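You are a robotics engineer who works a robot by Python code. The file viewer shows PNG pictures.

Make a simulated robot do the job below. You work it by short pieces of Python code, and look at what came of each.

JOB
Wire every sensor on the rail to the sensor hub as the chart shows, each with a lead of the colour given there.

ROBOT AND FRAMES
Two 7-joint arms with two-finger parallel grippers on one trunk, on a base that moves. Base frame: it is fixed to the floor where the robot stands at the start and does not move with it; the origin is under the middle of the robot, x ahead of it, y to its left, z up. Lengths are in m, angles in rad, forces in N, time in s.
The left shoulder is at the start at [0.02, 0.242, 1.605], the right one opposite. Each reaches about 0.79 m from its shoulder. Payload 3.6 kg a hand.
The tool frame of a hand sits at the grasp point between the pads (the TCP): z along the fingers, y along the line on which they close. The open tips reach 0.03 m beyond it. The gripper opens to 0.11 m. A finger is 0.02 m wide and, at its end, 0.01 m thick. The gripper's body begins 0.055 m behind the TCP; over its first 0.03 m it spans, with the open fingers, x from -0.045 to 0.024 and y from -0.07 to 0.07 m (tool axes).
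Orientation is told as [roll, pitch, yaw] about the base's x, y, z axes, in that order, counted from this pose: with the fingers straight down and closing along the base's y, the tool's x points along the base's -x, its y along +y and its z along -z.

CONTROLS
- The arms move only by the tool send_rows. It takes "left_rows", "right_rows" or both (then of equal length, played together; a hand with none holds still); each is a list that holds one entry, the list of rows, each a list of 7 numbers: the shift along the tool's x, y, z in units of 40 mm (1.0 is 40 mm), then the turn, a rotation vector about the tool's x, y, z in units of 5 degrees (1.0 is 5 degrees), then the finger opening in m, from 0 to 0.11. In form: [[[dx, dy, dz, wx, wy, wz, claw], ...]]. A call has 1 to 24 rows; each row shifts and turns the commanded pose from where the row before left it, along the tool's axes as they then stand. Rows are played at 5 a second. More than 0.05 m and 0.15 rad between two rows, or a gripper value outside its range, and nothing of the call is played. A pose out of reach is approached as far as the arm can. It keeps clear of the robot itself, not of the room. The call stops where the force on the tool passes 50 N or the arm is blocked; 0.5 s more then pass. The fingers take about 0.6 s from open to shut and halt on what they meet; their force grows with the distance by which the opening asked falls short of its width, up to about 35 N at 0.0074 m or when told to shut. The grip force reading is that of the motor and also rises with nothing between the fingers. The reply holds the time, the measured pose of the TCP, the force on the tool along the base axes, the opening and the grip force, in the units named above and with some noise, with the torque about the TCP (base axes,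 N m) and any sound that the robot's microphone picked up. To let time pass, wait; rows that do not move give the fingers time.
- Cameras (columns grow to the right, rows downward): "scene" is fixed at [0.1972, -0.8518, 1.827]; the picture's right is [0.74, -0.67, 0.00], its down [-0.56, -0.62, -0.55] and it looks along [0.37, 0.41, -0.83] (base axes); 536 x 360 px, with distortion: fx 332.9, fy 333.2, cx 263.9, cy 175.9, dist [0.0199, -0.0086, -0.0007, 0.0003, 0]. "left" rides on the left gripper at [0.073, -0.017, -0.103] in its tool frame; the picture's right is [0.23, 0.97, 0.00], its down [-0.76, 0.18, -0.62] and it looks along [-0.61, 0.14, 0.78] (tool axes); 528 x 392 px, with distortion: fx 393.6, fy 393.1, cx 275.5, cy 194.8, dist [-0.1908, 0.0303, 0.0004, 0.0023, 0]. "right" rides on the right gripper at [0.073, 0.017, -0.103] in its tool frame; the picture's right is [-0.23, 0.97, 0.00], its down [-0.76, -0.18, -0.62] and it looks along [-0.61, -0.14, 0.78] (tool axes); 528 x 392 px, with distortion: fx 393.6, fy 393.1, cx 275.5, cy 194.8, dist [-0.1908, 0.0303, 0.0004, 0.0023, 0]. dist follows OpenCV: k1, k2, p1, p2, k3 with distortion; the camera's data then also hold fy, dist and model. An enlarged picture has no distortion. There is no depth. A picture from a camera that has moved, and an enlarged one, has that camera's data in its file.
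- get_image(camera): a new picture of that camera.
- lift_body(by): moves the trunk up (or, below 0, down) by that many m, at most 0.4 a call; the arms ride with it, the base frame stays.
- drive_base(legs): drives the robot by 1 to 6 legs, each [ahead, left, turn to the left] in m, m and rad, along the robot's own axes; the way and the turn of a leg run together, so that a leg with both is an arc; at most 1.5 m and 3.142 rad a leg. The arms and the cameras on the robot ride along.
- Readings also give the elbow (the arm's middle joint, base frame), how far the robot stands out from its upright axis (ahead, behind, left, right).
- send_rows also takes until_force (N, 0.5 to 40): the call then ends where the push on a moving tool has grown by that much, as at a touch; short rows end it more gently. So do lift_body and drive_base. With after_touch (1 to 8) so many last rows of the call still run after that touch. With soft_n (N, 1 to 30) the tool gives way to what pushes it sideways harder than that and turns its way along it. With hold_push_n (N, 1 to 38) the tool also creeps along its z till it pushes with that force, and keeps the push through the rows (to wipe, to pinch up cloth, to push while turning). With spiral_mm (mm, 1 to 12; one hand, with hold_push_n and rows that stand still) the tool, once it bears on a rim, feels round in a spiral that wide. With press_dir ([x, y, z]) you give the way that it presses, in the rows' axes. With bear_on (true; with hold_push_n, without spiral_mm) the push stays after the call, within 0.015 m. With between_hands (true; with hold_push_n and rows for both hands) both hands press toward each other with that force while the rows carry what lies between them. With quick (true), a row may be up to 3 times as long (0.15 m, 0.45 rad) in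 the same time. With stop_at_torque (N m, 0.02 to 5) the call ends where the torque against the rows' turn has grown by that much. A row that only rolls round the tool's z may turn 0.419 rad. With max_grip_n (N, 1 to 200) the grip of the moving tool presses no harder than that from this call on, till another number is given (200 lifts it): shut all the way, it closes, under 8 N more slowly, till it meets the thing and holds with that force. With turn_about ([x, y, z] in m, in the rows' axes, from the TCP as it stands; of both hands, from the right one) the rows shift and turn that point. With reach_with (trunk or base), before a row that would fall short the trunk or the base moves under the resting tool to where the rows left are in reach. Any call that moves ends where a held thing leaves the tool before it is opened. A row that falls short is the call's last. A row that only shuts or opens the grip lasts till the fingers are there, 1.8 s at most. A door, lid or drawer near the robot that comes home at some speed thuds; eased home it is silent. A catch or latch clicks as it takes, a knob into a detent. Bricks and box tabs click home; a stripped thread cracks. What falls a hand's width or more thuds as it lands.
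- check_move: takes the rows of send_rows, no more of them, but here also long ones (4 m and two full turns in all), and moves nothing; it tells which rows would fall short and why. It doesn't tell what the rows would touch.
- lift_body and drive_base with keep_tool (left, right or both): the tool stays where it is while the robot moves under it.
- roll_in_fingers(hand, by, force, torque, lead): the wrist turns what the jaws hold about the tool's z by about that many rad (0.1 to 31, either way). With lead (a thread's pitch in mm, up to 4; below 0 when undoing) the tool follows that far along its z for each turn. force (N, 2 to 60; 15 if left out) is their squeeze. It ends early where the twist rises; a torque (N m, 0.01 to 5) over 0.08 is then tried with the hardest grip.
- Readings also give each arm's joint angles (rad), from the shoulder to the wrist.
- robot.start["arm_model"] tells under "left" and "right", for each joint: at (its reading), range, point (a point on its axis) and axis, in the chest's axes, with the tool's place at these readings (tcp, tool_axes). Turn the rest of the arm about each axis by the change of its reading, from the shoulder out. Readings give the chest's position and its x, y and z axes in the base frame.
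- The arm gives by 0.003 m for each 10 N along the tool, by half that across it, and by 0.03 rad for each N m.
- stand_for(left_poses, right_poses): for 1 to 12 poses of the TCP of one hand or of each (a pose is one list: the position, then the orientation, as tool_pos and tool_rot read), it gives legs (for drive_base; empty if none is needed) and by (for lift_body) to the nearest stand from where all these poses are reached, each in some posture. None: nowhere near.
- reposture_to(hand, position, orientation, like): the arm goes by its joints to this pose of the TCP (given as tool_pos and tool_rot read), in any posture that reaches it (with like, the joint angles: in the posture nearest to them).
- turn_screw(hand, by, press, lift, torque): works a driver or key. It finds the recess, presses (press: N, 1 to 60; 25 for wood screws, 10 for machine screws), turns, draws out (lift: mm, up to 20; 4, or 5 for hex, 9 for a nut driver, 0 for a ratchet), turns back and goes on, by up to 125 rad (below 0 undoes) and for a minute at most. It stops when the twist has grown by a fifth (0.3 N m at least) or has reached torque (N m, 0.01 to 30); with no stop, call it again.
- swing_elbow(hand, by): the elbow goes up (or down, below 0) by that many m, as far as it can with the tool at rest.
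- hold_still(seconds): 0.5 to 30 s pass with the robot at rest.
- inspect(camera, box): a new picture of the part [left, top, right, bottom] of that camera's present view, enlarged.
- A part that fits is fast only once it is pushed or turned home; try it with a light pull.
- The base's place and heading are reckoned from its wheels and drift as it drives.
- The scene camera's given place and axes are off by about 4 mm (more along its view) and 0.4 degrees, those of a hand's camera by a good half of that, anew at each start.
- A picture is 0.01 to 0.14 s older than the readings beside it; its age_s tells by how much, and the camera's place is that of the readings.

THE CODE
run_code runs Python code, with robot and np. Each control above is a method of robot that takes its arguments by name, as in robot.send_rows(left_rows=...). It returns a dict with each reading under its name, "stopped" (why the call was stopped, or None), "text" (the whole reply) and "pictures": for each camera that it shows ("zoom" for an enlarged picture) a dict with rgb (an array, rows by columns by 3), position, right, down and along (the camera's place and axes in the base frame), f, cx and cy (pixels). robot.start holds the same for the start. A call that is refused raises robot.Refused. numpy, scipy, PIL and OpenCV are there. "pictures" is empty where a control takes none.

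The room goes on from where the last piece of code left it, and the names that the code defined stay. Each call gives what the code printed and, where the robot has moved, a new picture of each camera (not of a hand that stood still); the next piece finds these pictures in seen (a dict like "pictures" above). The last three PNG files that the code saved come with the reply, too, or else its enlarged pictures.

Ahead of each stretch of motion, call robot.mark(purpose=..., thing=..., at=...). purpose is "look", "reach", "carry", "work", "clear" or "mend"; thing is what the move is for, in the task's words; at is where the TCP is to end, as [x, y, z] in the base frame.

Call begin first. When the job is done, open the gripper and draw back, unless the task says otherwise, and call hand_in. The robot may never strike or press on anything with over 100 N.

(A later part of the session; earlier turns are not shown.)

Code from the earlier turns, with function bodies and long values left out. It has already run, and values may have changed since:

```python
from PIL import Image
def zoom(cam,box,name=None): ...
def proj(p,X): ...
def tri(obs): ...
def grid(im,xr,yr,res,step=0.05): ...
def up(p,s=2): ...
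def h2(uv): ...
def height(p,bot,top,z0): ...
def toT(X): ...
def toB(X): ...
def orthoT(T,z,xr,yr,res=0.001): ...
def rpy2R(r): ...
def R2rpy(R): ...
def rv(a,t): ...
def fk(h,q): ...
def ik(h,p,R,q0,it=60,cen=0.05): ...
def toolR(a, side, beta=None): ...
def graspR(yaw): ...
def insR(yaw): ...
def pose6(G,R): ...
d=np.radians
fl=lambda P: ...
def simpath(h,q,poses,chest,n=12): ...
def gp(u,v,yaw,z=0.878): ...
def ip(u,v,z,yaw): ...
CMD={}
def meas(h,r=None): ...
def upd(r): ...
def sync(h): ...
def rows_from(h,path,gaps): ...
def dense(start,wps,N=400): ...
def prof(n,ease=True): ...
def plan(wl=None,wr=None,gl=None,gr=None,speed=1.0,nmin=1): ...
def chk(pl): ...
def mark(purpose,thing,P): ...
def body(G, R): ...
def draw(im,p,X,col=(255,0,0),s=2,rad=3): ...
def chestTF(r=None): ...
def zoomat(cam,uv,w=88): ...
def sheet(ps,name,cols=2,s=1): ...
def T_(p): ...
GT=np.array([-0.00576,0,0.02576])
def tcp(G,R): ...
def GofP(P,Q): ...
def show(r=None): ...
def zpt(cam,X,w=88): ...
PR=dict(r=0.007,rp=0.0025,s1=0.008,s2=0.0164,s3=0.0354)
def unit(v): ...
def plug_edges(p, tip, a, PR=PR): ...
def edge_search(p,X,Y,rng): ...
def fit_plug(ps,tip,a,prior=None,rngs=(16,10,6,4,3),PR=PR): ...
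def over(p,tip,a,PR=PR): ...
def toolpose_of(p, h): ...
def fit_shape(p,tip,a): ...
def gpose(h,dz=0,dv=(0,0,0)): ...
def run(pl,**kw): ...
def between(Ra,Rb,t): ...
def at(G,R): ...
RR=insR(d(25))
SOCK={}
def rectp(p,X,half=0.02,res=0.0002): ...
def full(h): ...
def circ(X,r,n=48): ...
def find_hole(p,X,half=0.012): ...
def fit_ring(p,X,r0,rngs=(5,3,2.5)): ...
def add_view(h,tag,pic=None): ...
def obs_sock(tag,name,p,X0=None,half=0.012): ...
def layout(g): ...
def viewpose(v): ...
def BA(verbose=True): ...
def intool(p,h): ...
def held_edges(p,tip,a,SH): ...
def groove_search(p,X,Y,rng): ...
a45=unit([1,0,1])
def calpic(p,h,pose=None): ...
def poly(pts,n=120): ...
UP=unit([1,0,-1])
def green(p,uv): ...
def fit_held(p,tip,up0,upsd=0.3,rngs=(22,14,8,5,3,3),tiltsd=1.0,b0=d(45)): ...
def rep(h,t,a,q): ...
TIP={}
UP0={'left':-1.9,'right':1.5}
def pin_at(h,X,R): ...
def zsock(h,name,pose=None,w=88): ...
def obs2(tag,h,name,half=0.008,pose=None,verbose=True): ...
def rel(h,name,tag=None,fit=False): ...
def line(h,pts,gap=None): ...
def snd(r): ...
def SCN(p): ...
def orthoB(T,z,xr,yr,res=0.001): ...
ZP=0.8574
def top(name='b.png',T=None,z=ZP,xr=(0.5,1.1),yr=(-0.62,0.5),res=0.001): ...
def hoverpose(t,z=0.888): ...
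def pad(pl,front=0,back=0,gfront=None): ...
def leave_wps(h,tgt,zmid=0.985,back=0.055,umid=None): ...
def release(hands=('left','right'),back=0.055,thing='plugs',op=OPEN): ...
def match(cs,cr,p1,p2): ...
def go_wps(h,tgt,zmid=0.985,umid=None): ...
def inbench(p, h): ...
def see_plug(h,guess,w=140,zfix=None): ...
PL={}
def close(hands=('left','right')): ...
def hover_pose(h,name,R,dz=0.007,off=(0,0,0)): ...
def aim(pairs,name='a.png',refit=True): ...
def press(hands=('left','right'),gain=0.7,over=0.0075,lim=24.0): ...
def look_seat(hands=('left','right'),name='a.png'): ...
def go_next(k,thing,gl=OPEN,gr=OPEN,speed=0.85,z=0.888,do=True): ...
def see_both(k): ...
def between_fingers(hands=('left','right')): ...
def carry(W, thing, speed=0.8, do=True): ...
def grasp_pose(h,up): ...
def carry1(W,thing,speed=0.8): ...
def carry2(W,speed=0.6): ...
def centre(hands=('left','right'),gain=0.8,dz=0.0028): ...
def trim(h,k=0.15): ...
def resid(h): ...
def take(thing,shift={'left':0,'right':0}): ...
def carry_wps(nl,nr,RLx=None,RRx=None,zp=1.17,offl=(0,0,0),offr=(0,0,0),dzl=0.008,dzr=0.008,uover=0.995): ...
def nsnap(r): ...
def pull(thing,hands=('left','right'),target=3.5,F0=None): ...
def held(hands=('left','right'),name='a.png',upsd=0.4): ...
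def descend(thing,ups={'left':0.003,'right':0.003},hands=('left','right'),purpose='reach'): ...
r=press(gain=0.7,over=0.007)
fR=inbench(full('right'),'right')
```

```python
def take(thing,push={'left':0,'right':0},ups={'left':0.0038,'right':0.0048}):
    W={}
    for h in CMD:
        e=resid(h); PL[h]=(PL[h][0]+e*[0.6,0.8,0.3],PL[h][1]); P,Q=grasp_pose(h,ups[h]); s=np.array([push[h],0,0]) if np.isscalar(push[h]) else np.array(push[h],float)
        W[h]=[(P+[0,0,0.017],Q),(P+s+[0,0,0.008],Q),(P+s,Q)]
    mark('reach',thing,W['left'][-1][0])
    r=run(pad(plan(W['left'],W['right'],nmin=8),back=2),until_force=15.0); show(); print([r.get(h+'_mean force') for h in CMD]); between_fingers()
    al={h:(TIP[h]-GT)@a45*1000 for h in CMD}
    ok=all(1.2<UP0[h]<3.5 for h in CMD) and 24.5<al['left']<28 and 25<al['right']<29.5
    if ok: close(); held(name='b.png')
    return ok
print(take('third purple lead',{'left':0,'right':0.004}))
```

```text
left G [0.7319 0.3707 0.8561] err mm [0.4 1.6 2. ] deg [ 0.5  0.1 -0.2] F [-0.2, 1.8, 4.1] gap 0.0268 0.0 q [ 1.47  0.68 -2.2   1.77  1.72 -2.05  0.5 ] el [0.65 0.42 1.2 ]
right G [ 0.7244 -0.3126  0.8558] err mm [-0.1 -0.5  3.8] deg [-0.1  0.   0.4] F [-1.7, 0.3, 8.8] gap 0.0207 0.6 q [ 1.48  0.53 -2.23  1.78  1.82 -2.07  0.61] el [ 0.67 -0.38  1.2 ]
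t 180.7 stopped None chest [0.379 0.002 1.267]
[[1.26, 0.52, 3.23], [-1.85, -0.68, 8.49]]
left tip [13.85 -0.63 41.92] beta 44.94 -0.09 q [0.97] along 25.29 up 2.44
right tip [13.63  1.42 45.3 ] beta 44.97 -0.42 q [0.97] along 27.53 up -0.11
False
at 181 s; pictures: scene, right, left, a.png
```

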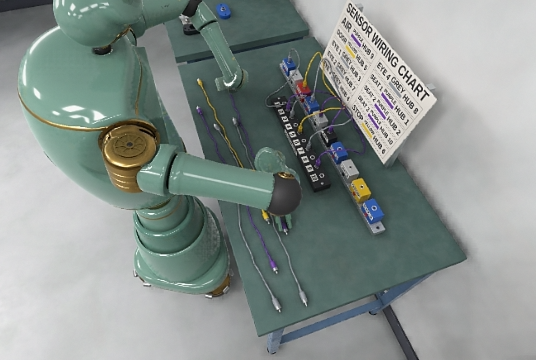

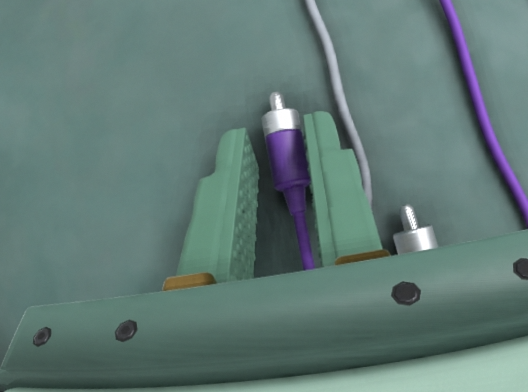

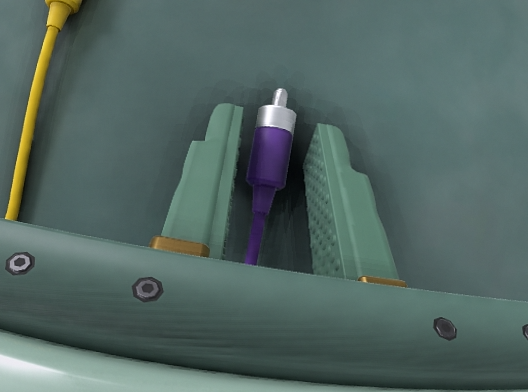

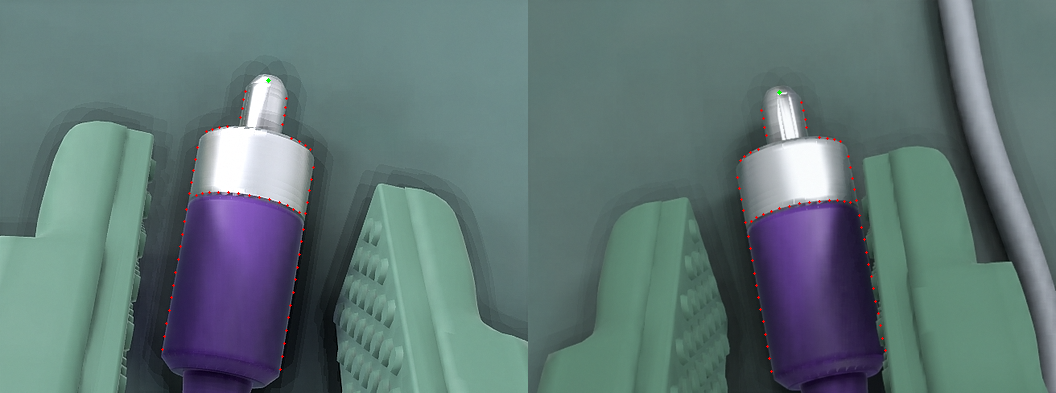

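```python
UP0['right']=1.7; TIP['right']=GT+a45*0.0272+UP*0.0017
close(); held(name='b.png',upsd=0.8)
```

```text
[(0.0125, 34.8), (0.0128, 34.8)]
left tip [14.14  0.08 41.84] beta 45.34 0.12 q 0.78 along 25.44 up 2.7
right tip [14.81 -0.02 43.02] beta 45.54 0.25 q 0.73 along 26.75 up 2.34
at 182 s; pictures: scene, right, left, b.png
```

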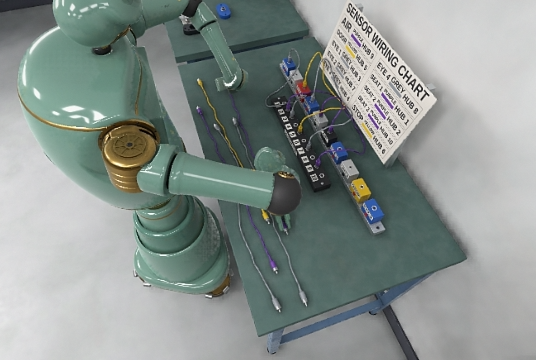

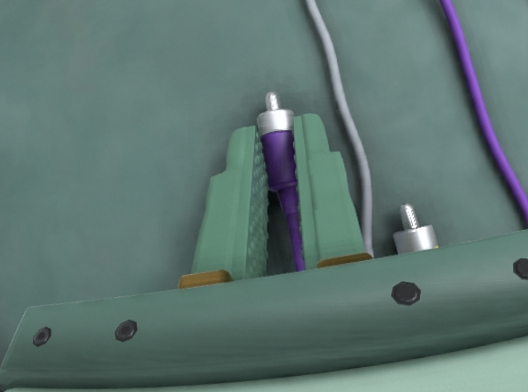

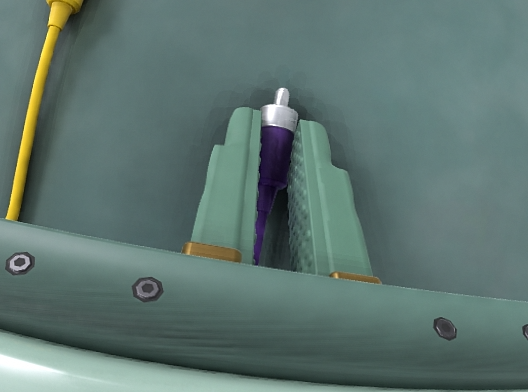

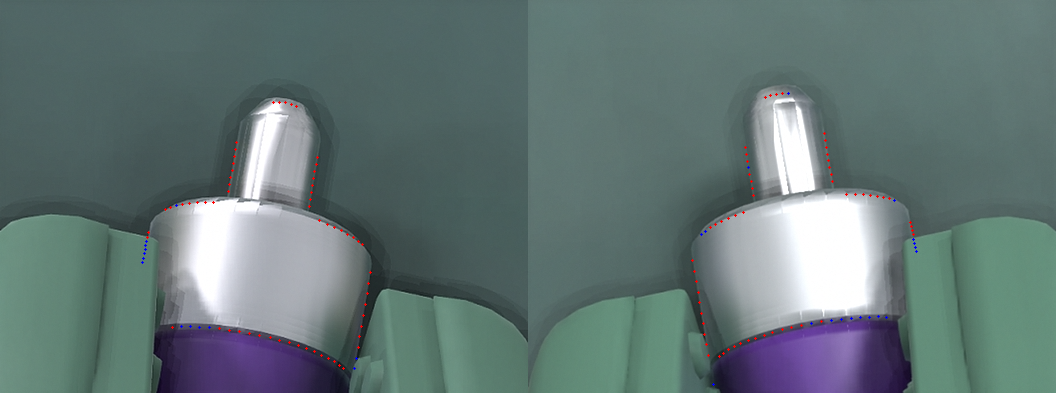

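```python
RL15=insR(d(-15))
W=carry_wps('SEAT1','H1',RLx=RL15,offl=(0.0,-0.028,0),dzl=0.007,offr=(0.005,0.008,0),dzr=0.014)
W['left'][-3]=at((1.003,0.265,1.04),RL15); W['right'][-3]=at((0.955,0.135,1.02),RR)
print([np.round(GofP(*w),3) for w in W['left']],[np.round(GofP(*w),3) for w in W['right']])
sv=dict(CMD); pl=plan(W['left'],W['right']); chk(pl)
```

```text
[array([0.731, 0.361, 0.904]), array([0.771, 0.352, 1.06 ]), array([0.865, 0.324, 1.16 ]), array([0.94 , 0.314, 1.17 ]), array([0.995, 0.309, 1.135]), array([1.003, 0.265, 1.04 ]), array([1.009, 0.239, 0.975]), array([1.009, 0.239, 0.95 ])] [array([ 0.724, -0.304,  0.902]), array([ 0.767, -0.086,  1.06 ]), array([0.865, 0.114, 1.16 ]), array([0.94 , 0.124, 1.17 ]), array([0.995, 0.129, 1.135]), array([0.955, 0.135, 1.02 ]), array([0.924, 0.179, 0.947]), array([0.924, 0.179, 0.922])]
n 24 every row is in reach
at 182 s; pictures: scene
```

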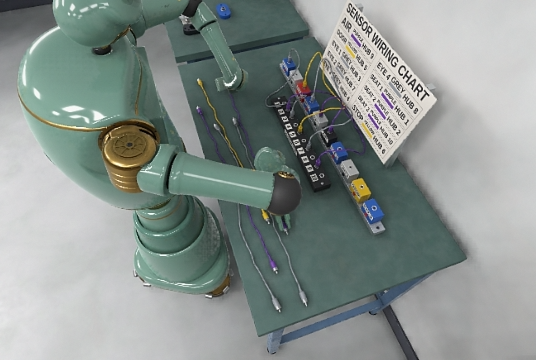

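```python
W['right'][-3]=at((0.95,0.15,1.02),RR)
if carry1(W,'purple lead for SEAT 1 and hub 1',0.85):
    if carry2(W,0.65):
        Image.fromarray(up(zoom('scene',[250,30,380,170]))).save('c.png')
        sheet([zoom('left',[170,0,430,195]),zoom('right',[140,0,400,195])],'a.png',2,1.3)
```

```text
n 18 every row is in reach
left G [0.868  0.3238 1.1576] err mm [ 3.1  0.1 -2.3] deg [ 0.2  0.2 -0.2] F [-0.7, 0.2, -0.5] gap 0.0125 35.6 q [ 1.92  1.31 -1.67  2.08  1.7  -1.29  0.83] el [0.51 0.54 1.29]
right G [0.8631 0.1121 1.1599] err mm [-1.9 -1.7 -0.1] deg [ 0.  -0.1  0.4] F [0.1, 0.5, 0.3] gap 0.0128 35.0 q [ 1.88  0.08 -1.62  1.65  1.59 -1.49  1.57] el [ 0.7  -0.23  1.34]
t 186.4 stopped None chest [0.38  0.003 1.268]
[]
n 19 every row is in reach
left G [1.0113 0.2397 0.947 ] err mm [ 2.4  0.5 -2.5] deg [ 0.4  0.  -0.1] F [0.6, 0.6, 0.3] gap 0.0125 34.5 q [ 1.42  0.76 -1.75  1.44  0.98 -0.67  1.05] el [0.64 0.44 1.2 ]
right G [0.9211 0.1768 0.9228] err mm [-2.4 -1.8  0.9] deg [-0.1 -0.1  0.5] F [0.7, -0.3, 0.0] gap 0.0128 34.6 q [ 1.33 -0.21 -1.81  1.03  0.86 -1.01  1.54] el [ 0.68 -0.15  1.16]
t 190.7 stopped None chest [0.383 0.004 1.267]
[]
at 191 s; pictures: scene, right, left, c.png, a.png
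```

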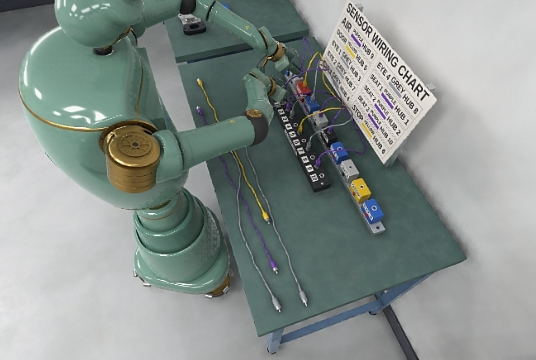

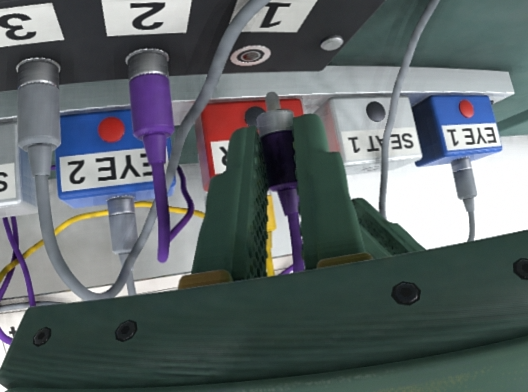

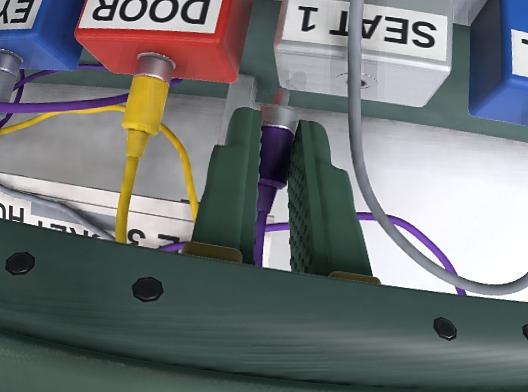

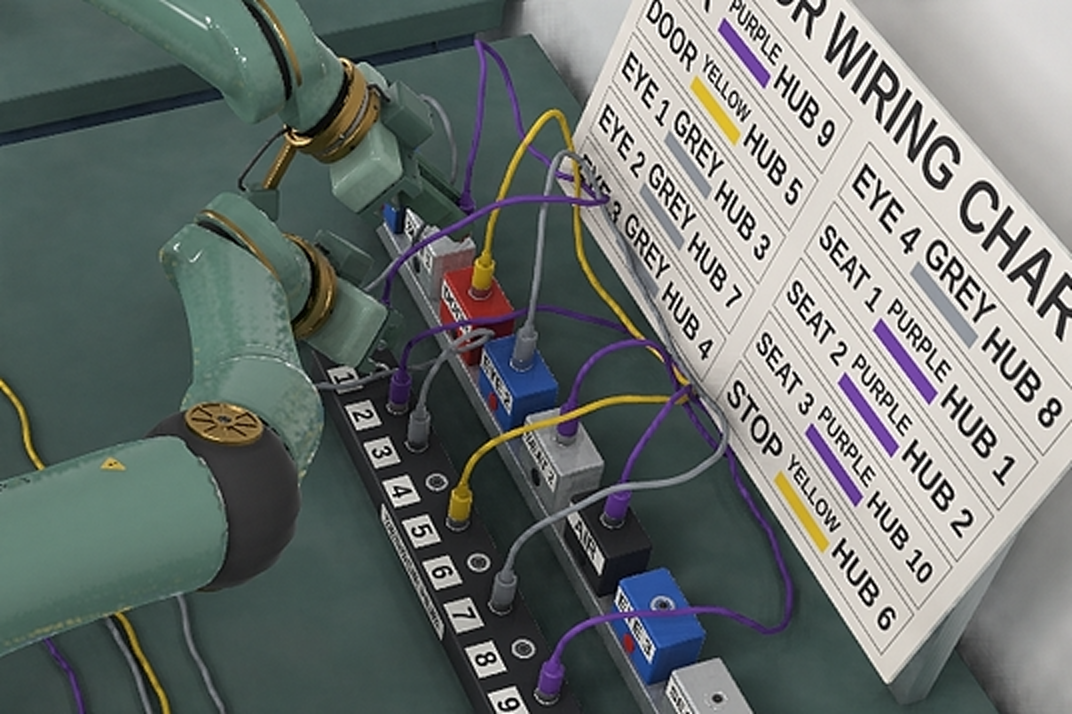

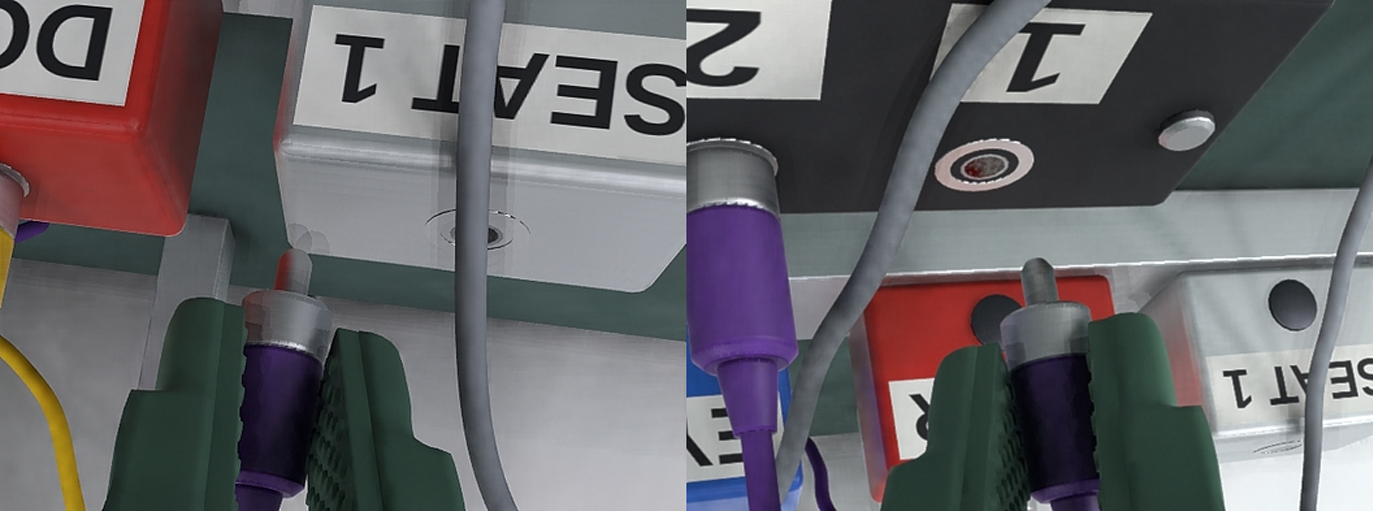

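```python
fL=calpic(full('left'),'left'); fR=calpic(full('right'),'right')
cl=poly([(357,0),(355,50),(353,100),(354,145),(362,190),(385,230),(440,275),(500,290)],14)
cr=poly([(436,0),(418,35),(403,68),(392,110),(386,160),(383,215)],300)
match(cl,cr,fL,fR); print(SOCK['SEAT1'],SOCK['H1'])
zs_=SCN(zoom('scene',[250,30,380,170]))
match(poly([(320,387),(350,385),(380,378),(410,368),(440,355)],8)/2,poly([(262,0),(238,22),(222,52),(210,85),(190,120),(175,150),(165,185),(145,235)],300),zs_,fR)
```

```text
[[0.974, 0.264, 0.903]]
[[0.98, 0.265, 0.91]]
[[0.985, 0.265, 0.918]]
[[0.991, 0.266, 0.925]]
[[0.997, 0.268, 0.933]]
[[1.003, 0.27, 0.941]]
[]
[]
[]
[]
[]
[]
[]
[]
[1.0063 0.2678 0.9171] [0.9165 0.1695 0.8811]
[[0.864, 0.158, 0.893], [0.863, 0.156, 0.895]]
[[0.878, 0.158, 0.887], [0.878, 0.156, 0.89], [0.877, 0.155, 0.891]]
[[0.894, 0.16, 0.882], [0.893, 0.159, 0.883], [0.893, 0.158, 0.884], [0.893, 0.158, 0.885], [0.892, 0.157, 0.885], [0.892, 0.157, 0.886], [0.892, 0.156, 0.887], [0.892, 0.156, 0.888], [0.892, 0.155, 0.888], [0.891, 0.155, 0.889]]
[[0.906, 0.157, 0.885], [0.906, 0.156, 0.886], [0.906, 0.155, 0.887], [0.906, 0.155, 0.888], [0.905, 0.154, 0.889], [0.905, 0.154, 0.89]]
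[[0.92, 0.155, 0.887], [0.919, 0.154, 0.889], [0.919, 0.154, 0.889], [0.919, 0.153, 0.89], [0.919, 0.153, 0.891], [0.918, 0.152, 0.892]]
[[0.931, 0.15, 0.894], [0.931, 0.149, 0.895], [0.93, 0.148, 0.896], [0.93, 0.147, 0.897], [0.93, 0.147, 0.898], [0.929, 0.146, 0.899], [0.929, 0.145, 0.9], [0.929, 0.145, 0.901], [0.928, 0.144, 0.902], [0.928, 0.143, 0.903]]
[[0.94, 0.14, 0.908], [0.939, 0.139, 0.908], [0.939, 0.139, 0.909], [0.939, 0.139, 0.91], [0.939, 0.138, 0.911], [0.938, 0.137, 0.911], [0.938, 0.137, 0.912], [0.938, 0.136, 0.913]]
[[0.95, 0.135, 0.917], [0.949, 0.134, 0.918], [0.949, 0.133, 0.92]]
at 191 s; pictures: 573_zoom.png
```

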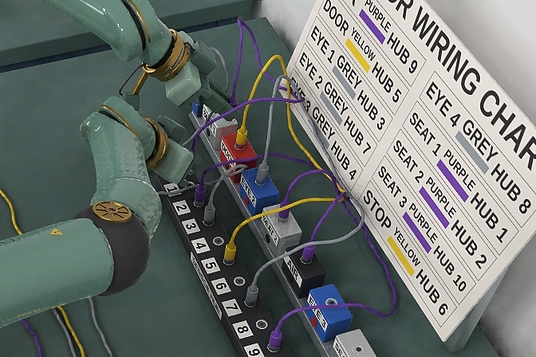

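```python
tl=hover_pose('left','SEAT1',RL15,0.0075,(-0.0015,0,0)); tr=hover_pose('right','H1',RR,0.006,(0.001,0.001,0))
dl=tl[0]-CMD['left'][0]; dr=tr[0]-CMD['right'][0]; fs=(0.15,0.38,0.62,0.82,0.94,1,1)
pl=line('left',[dl*f for f in fs]); pl.update(line('right',[dr*f for f in fs]))
r=run(pl,until_force=8); show()
aim([('left','SEAT1'),('right','H1')])
```

```text
left G [1.0093 0.2672 0.9476] err mm [ 1.9  0.1 -2.4] deg [ 0.3  0.  -0.1] F [-0.7, 0.0, -0.5] gap 0.0125 34.9 q [ 1.43  0.81 -1.76  1.44  1.02 -0.62  0.97] el [0.63 0.45 1.21]
right G [0.9161 0.1711 0.9147] err mm [-3.4 -0.6  0.8] deg [-0.1 -0.1  0.5] F [0.0, -0.7, 0.0] gap 0.0128 35.1 q [ 1.34 -0.2  -1.85  1.06  0.84 -1.    1.58] el [ 0.68 -0.15  1.16]
t 192.7 stopped None chest [0.382 0.004 1.267]
left tip [14.36  0.11 42.1 ] beta 45.46 0.15 q 0.46 along 25.78 up 2.68
left SEAT1 socket - pin mm [-1.24 -0.05 -5.43] q 1.0 0.83 | by readings [-0.4 -0.1 -5.1] | by cmd [ 1.5  0.  -7.5]
right tip [14.82 -0.23 43.64] beta 45.35 -0.01 q 0.57 along 27.2 up 1.91
right H1 socket - pin mm [ 0.85 -0.53 -7.77] q 0.74 0.82 | by readings [ 1.9 -0.7 -6.9] | by cmd [-1. -1. -6.]
at 193 s; pictures: scene, right, left, a.png
```

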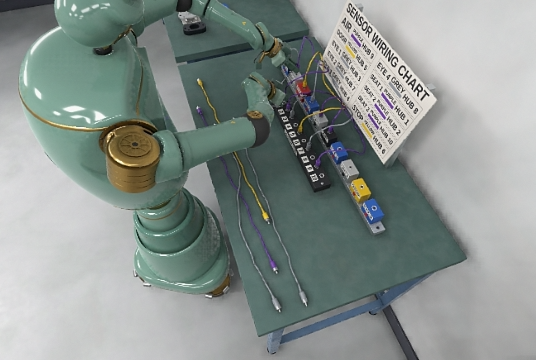

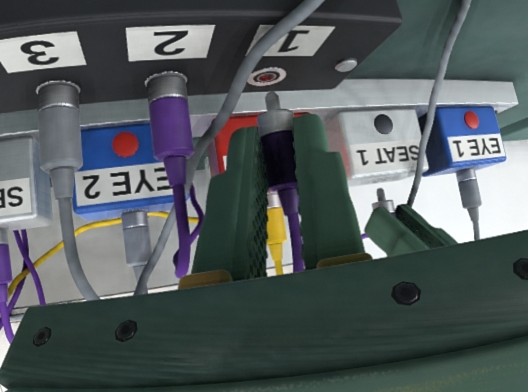

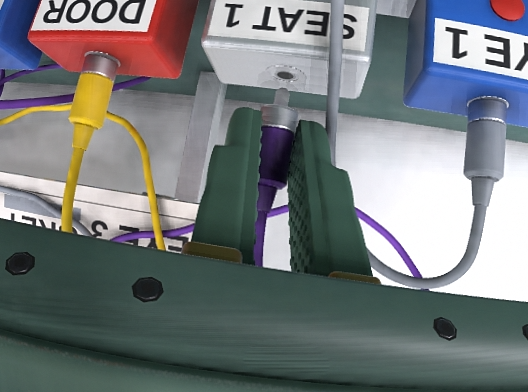

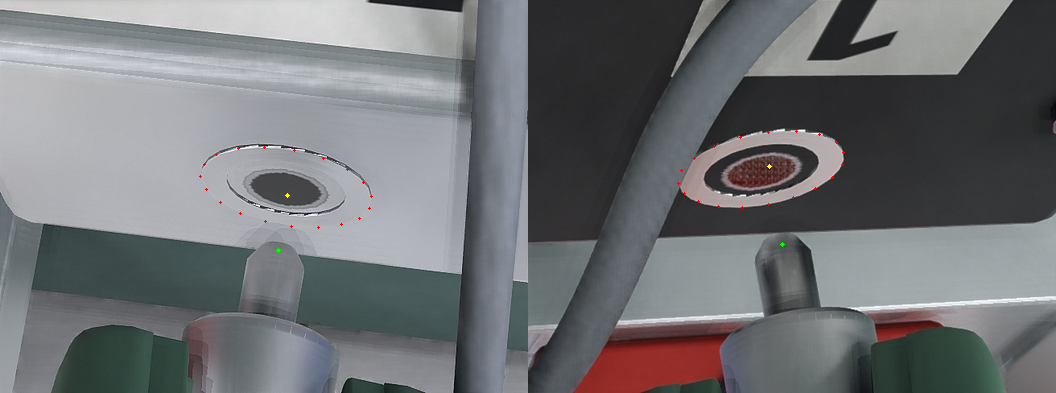

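```python
mark('work','plugs into SEAT 1 and hub 1',CMD['left'][0]-[0,0,0.014])
r=press(gain=0.65,over=0.0072); look_seat(name='b.png'); ok=False
if nsnap(r)==2:
    ok=pull('plugs in SEAT 1 and hub 1',target=3.0); look_seat()
```

```text
left G [1.0063 0.267  0.934 ] err mm [-0.4 -0.   5.2] deg [ 0.1 -0.7 -0.1] F [-3.1, 2.6, 13.8] gap 0.0125 35.0 q [ 1.38  0.8  -1.75  1.41  0.97 -0.58  0.98] el [0.63 0.45 1.2 ]
right G [0.9165 0.1708 0.8982] err mm [-3.8 -0.6  7.8] deg [ 0.4 -0.9  0.4] F [3.3, 0.1, 12.6] gap 0.0128 34.6 q [ 1.29 -0.21 -1.86  1.    0.78 -0.95  1.58] el [ 0.67 -0.15  1.15]
t 195.5 stopped None chest [0.377 0.003 1.268]
['heard: snap, snap']
left pull [-3.42, 0.74, -3.47] rise mm 0.4
right pull [-1.25, 0.64, -6.5] rise mm 1.1
[] holds True
at 197 s; pictures: scene, right, left, b.png, a.png
```

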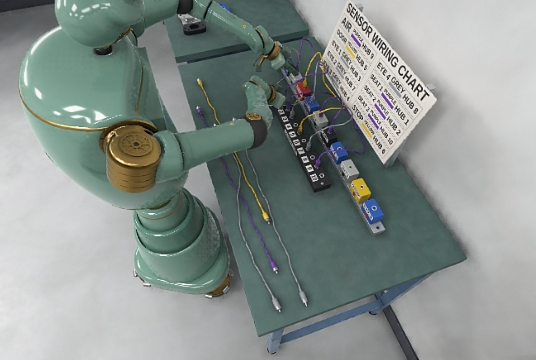

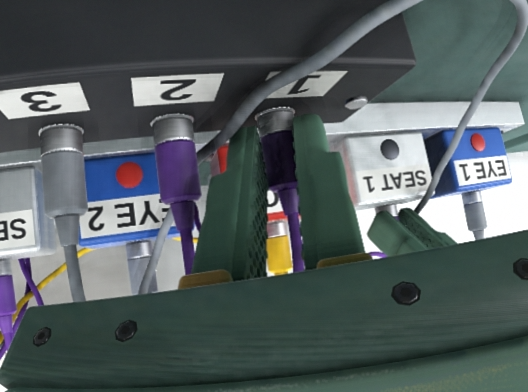

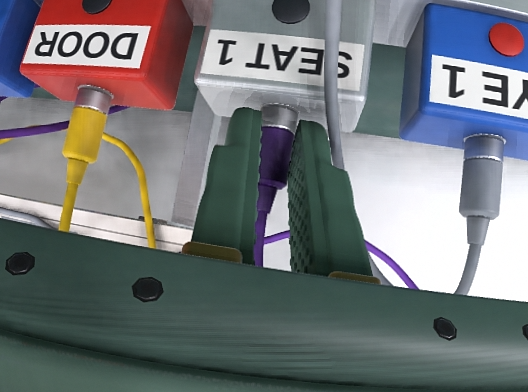

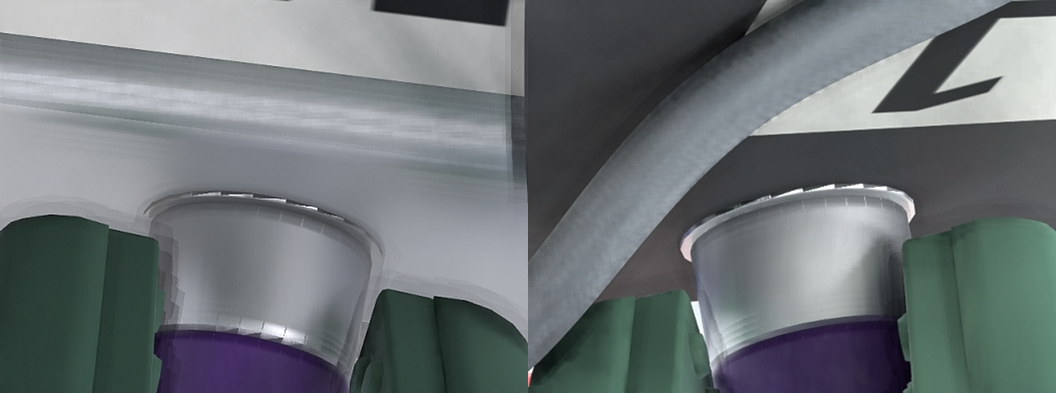

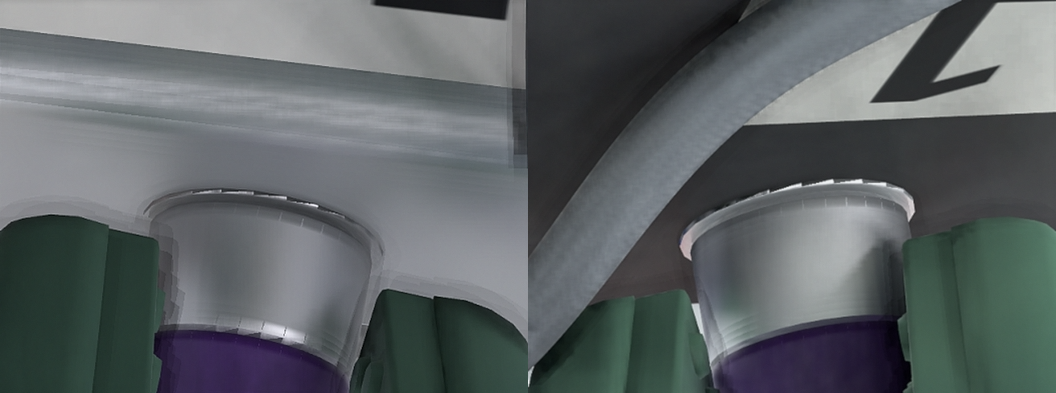

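```python
release(thing='plugs in SEAT 1 and hub 1',op=0.0225,back=0.06)
_=top('b.png',xr=(0.52,0.9),yr=(-0.62,0.5))
pl=go_next(10,'front grey lead',gl=0.021,gr=0.026,do=False)
```

```text
left G [0.965  0.2788 0.9792] err mm [-0.6  0.7 -1.6] deg [ 0.2  0.1 -0.1] F [-0.1, -0.8, 0.8] gap 0.0227 0.1 q [ 1.44  0.97 -1.72  1.7   1.   -0.74  1.06] el [0.6  0.49 1.22]
right G [0.8793 0.1538 0.9423] err mm [-2.4  0.6  0.8] deg [-0.3 -0.1  0.3] F [0.1, -0.7, 0.0] gap 0.0227 0.0 q [ 1.36 -0.07 -1.79  1.38  0.85 -1.24  1.72] el [ 0.69 -0.19  1.17]
t 199.8 stopped None chest [0.382 0.003 1.267]
[]
n 23 every row is in reach
at 200 s; pictures: scene, right, left, b.png
```

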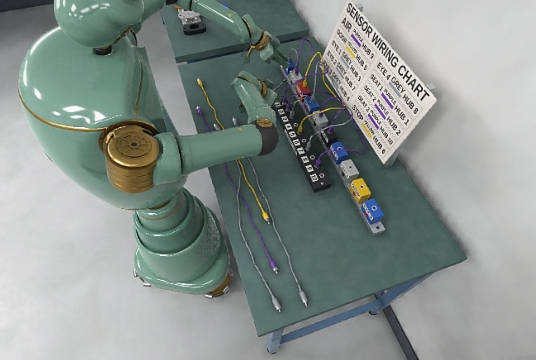

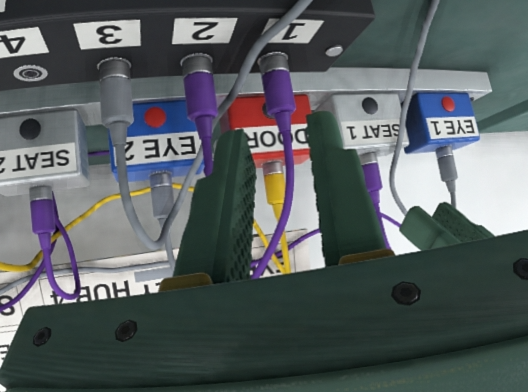

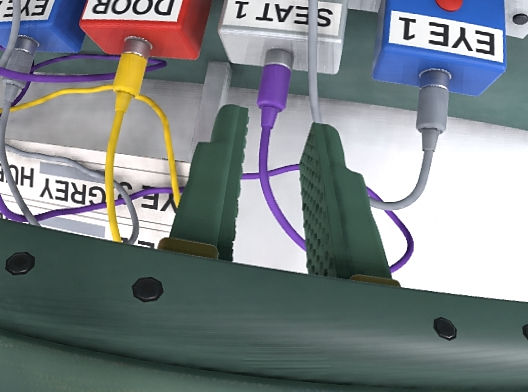

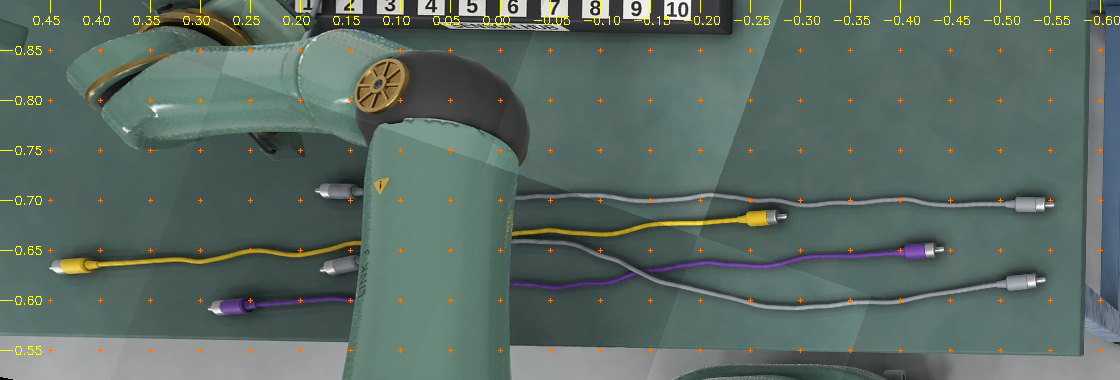

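```python
pl=go_next(10,'front grey lead',gl=0.0225,gr=0.026)
fL=inbench(full('left'),'left')
Image.fromarray(grid(orthoB([fL],0.853,(0.56,0.72),(0.08,0.24),0.0003),(0.56,0.72),(0.08,0.24),0.0003,0.02)).save('c.png')
Image.fromarray(up(zoom('scene',[255,30,400,200]))).save('b.png')
```

```text
n 23 every row is in reach
left G [0.6369 0.1528 0.8865] err mm [ 0.7 -0.1 -1.6] deg [ 0.4  0.  -0. ] F [0.5, 0.4, -0.6] gap 0.0227 0.0 q [ 1.61  0.   -2.28  1.81  2.31 -1.98  1.05] el [0.71 0.22 1.23]
right G [ 0.618  -0.5206  0.8906] err mm [ 0.8 -2.   2.6] deg [ 0.   0.1 -0. ] F [0.0, 0.1, 0.3] gap 0.0259 0.1 q [ 1.43  1.43 -2.2   2.2   1.12 -1.94  0.09] el [ 0.46 -0.54  1.23]
t 204.8 stopped None chest [0.381 0.003 1.264]
[]
left tip [0.6284 0.1802 0.8548] yaw 103.1 [0.84]
right tip [ 0.6188 -0.5434  0.856 ] yaw -84.5 [0.92]
at 205 s; pictures: scene, right, left, a.png, c.png, b.png
```

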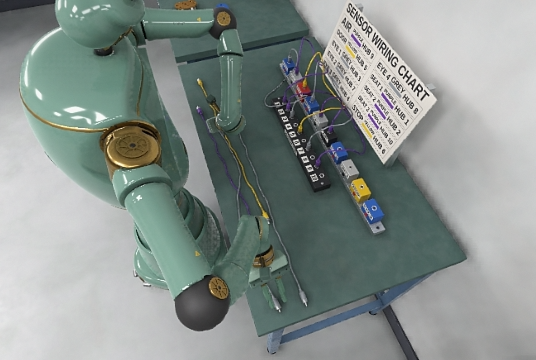

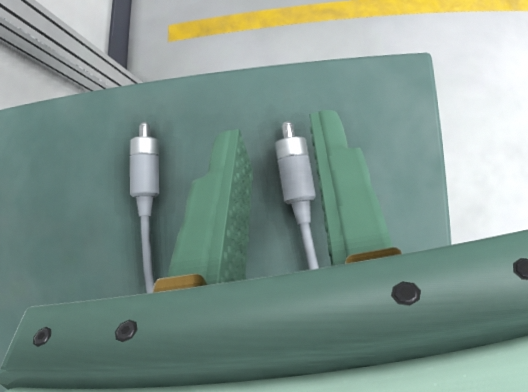

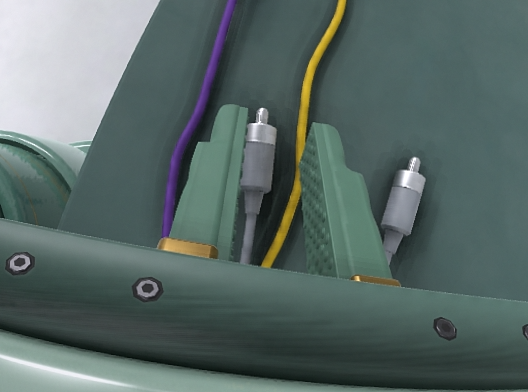

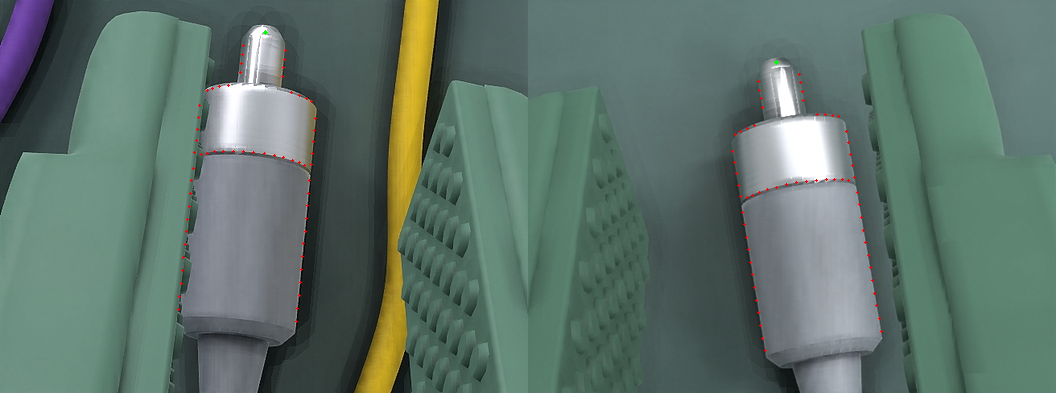

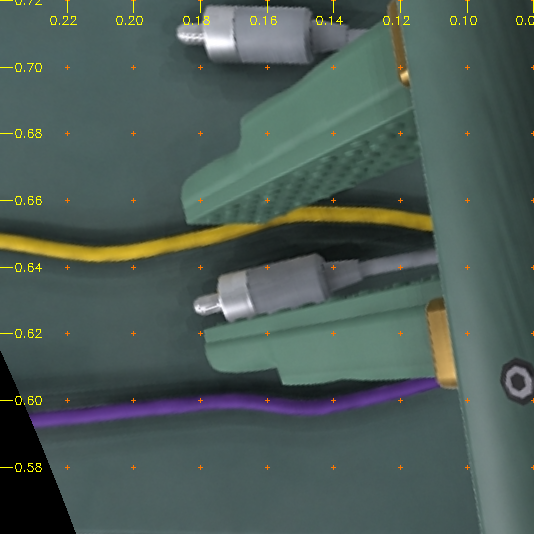

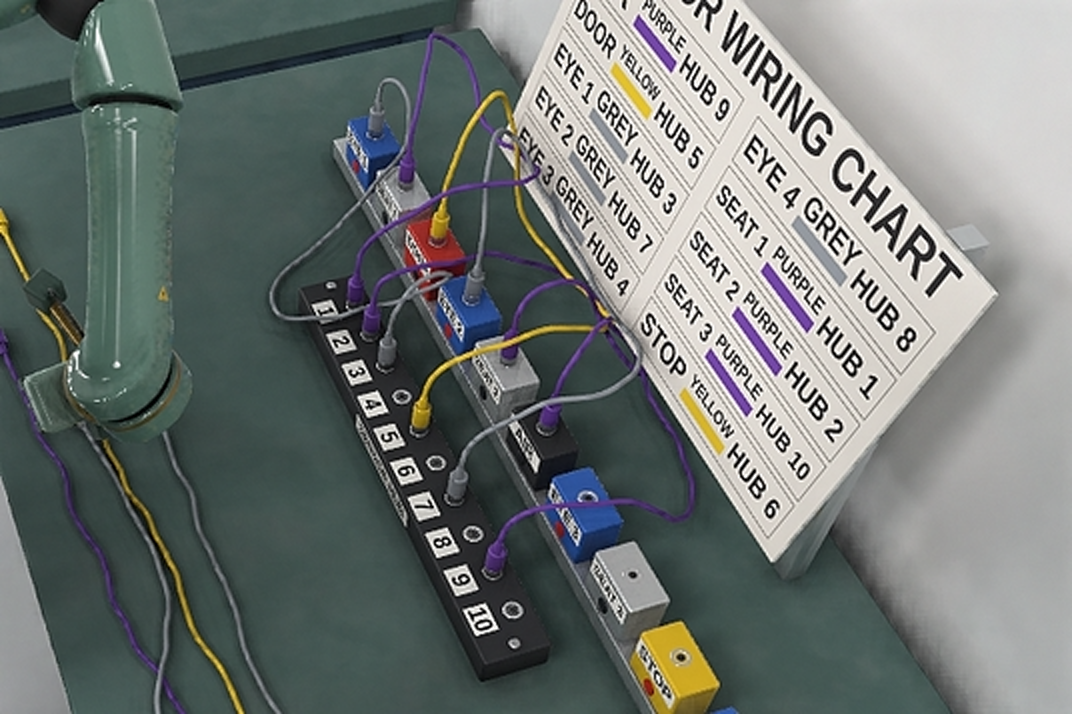

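```python
h='left'; t0,a0=PL[h]; zt=ZP-resid(h)[2]
p=inbench(T_(zoomat(h,proj(inbench(full(h),h),t0-a0*0.02)[0],140)),h)
t,a,q=fit_plug([p],np.r_[t0[:2],zt],a0,prior=lambda t,a:[a[2]*300,(t[2]-zt)*30000],rngs=(8,5,3),PR=PR); print(t,np.degrees(np.arctan2(a[1],a[0])),q); PL[h]=(t,a)
lat=np.array([-a[1],a[0],0])
print(take('front grey lead',{'left':lat*0.007,'right':0},ups={'left':0.0038,'right':0.004}))
```

```text
[0.6281 0.1792 0.8583] 103.0780256299538 [0.92]
left G [0.6297 0.1515 0.8553] err mm [ 1.8 -0.5  0.8] deg [ 0.8  0.1 -0.1] F [2.4, 0.3, 13.3] gap 0.0227 0.1 q [ 1.51 -0.01 -2.31  1.71  2.28 -1.94  1.05] el [0.71 0.22 1.2 ]
right G [ 0.6167 -0.5196  0.8561] err mm [-0.5 -2.2  3.6] deg [-0.3 -0.   0.6] F [-0.4, -1.1, 9.8] gap 0.0258 0.1 q [ 1.24  1.34 -2.11  2.1   1.04 -1.87  0.13] el [ 0.48 -0.54  1.21]
t 207.1 stopped None chest [0.379 0.003 1.266]
[[2.27, 0.35, 14.0], [-1.24, 0.15, 10.58]]
left tip [11.51  1.5  49.36] beta 45.03 -1.21 q [0.65] along 28.9 up -4.48
right tip [13.03 -0.63 43.03] beta 44.95 0.51 q [0.95] along 25.5 up 1.07
False
at 207 s; pictures: scene, right, left, a.png
```

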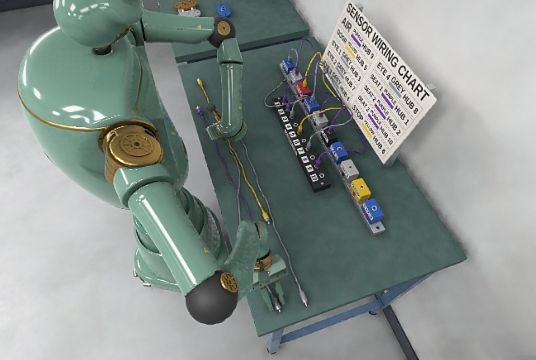

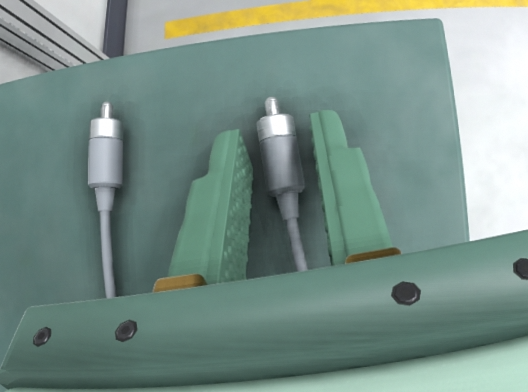

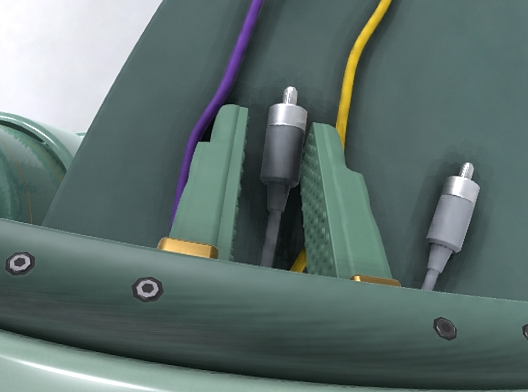

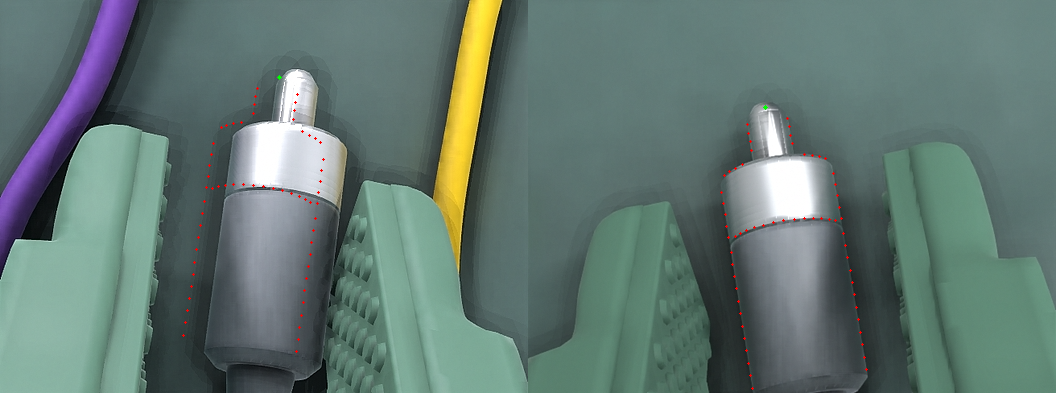

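```python
h='left'; p=intool(T_(zoom(h,[195,66,365,192])),h)
t,a,q=fit_plug([p],GT+a45*0.0265+UP*0.002+[0,0.004,0],a45,prior=lambda t,a:[(a@UP)*300,((t-GT)@UP-0.002)*500],rngs=(14,8,5,3),PR=PR); rep(h,t,a,q)
TIP[h]=t; UP0[h]=(t-GT)@UP*1000
if 1.2<UP0[h]<3.6:
    UP0['right']=1.7
    pl=line('left',[[0,0,0.0015]]*3,0.0); pl.update(line('right',[[0,0,0.001]]*3,0.0)); r=run(pl); show(); held(name='b.png',upsd=0.6)
```

```text
left tip [14.69  3.19 43.84] beta 44.93 -2.16 q [0.9] along 27.24 up 1.68
left G [0.6273 0.1501 0.8564] err mm [-0.6 -1.8  0.5] deg [ 0.5 -0.  -0.1] F [-0.6, 1.0, 9.1] gap 0.0125 35.0 q [ 1.52 -0.01 -2.31  1.73  2.27 -1.93  1.05] el [0.71 0.22 1.2 ]
right G [ 0.6158 -0.5183  0.8564] err mm [-1.2 -0.9  3. ] deg [-0.1 -0.  -0. ] F [-3.3, 0.1, 9.1] gap 0.0131 35.0 q [ 1.24  1.34 -2.11  2.1   1.05 -1.88  0.14] el [ 0.48 -0.54  1.21]
t 207.7 stopped None chest [0.379 0.003 1.266]
left tip [14.99  0.2  43.57] beta 45.61 0.11 q 0.85 along 27.27 up 2.08
right tip [14.28 -0.09 42.32] beta 46.02 0.23 q 0.7 along 25.89 up 2.46
at 208 s; pictures: scene, right, left, b.png
```

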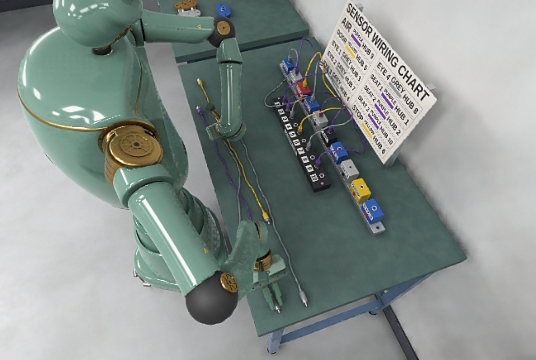

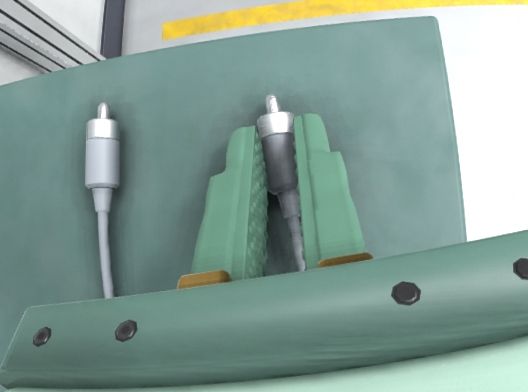

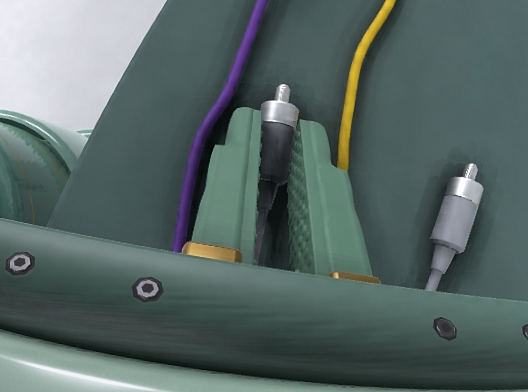

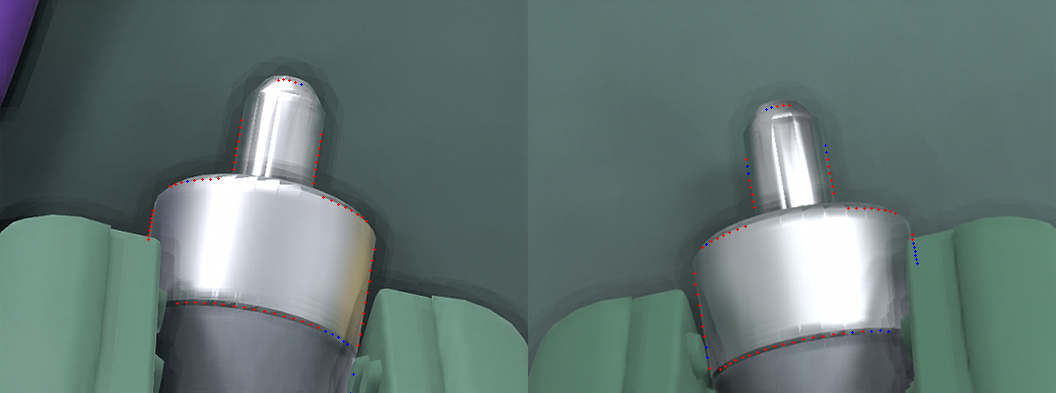

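```python
RR15=insR(d(15))
W=carry_wps('H4','EYE3',RLx=RL15,RRx=RR15)
W['left'][-3]=at((0.95,0.052,1.025),RL15)
for h,Rx in(('left',RL15),('right',RR15)):
    g=GofP(*W[h][1]); W[h][1]=at((0.725,g[1],1.07),between(CMD[h][1],Rx,0.5))
print([np.round(GofP(*w),3) for w in W['left']],[np.round(GofP(*w),3) for w in W['right']])
if carry1(W,'grey lead for EYE 3 and hub 4',0.85):
    if carry2(W,0.7):
        aim([('left','H4'),('right','EYE3')])
        Image.fromarray(up(zoom('scene',[190,50,420,300]))).save('b.png')
```

```text
[array([0.628, 0.144, 0.906]), array([0.725, 0.118, 1.07 ]), array([0.865, 0.075, 1.16 ]), array([0.94 , 0.065, 1.17 ]), array([0.995, 0.06 , 1.135]), array([0.95 , 0.052, 1.025]), array([0.916, 0.049, 0.941]), array([0.916, 0.049, 0.916])] [array([ 0.617, -0.509,  0.903]), array([ 0.725, -0.327,  1.07 ]), array([ 0.865, -0.157,  1.16 ]), array([ 0.94 , -0.147,  1.17 ]), array([ 0.995, -0.142,  1.135]), array([ 0.999, -0.135,  1.03 ]), array([ 1.001, -0.131,  0.976]), array([ 1.001, -0.131,  0.951])]
n 19 every row is in reach
left G [0.8646 0.0744 1.1574] err mm [-0.3 -0.  -2.6] deg [ 0.   0.  -0.4] F [0.1, -0.3, -1.4] gap 0.0124 35.0 q [ 2.01  0.58 -1.77  2.05  1.59 -1.45  1.66] el [0.66 0.39 1.35]
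right G [ 0.8647 -0.1568  1.1617] err mm [-0.2  0.2  1.7] deg [0.1 0.1 0.3] F [0.2, 0.5, 0.3] gap 0.0131 34.7 q [ 1.78  0.87 -1.5   2.15  1.6  -1.57  1.41] el [ 0.62 -0.46  1.29]
t 212.0 stopped None chest [0.381 0.003 1.265]
[]
n 18 every row is in reach
left G [0.9156 0.0504 0.9138] err mm [-0.5  1.6 -2.5] deg [ 0.1 -0.  -0.2] F [0.6, 0.4, 0.0] gap 0.0124 34.9 q [ 1.38  0.42 -1.87  1.68  0.71 -1.16  1.83] el [0.68 0.34 1.17]
right G [ 0.9988 -0.133   0.9524] err mm [-2.3 -1.7  1.4] deg [ 0.1 -0.2  0.2] F [0.0, -1.2, -0.4] gap 0.0131 35.2 q [ 1.29  0.57 -1.55  1.48  0.87 -0.96  1.25] el [ 0.66 -0.38  1.17]
t 216.1 stopped None chest [0.381 0.003 1.265]
[]
left tip [14.59  0.29 43.59] beta 45.16 -0.04 q 0.47 along 27.0 up 1.78
left H4 socket - pin mm [-0.56  0.09 -5.62] q 0.88 0.88 | by readings [ 0.2 -0.7 -5.6] | by cmd [ 0.  0. -8.]
right tip [14.06 -0.47 43.11] beta 45.15 -0.33 q 0.51 along 26.28 up 1.74
right EYE3 socket - pin mm [  1.7    0.26 -10.16] q 0.97 0.92 | by readings [ 1.8  0.6 -9.5] | by cmd [-0.  0. -8.]
at 216 s; pictures: scene, right, left, a.png, b.png
```

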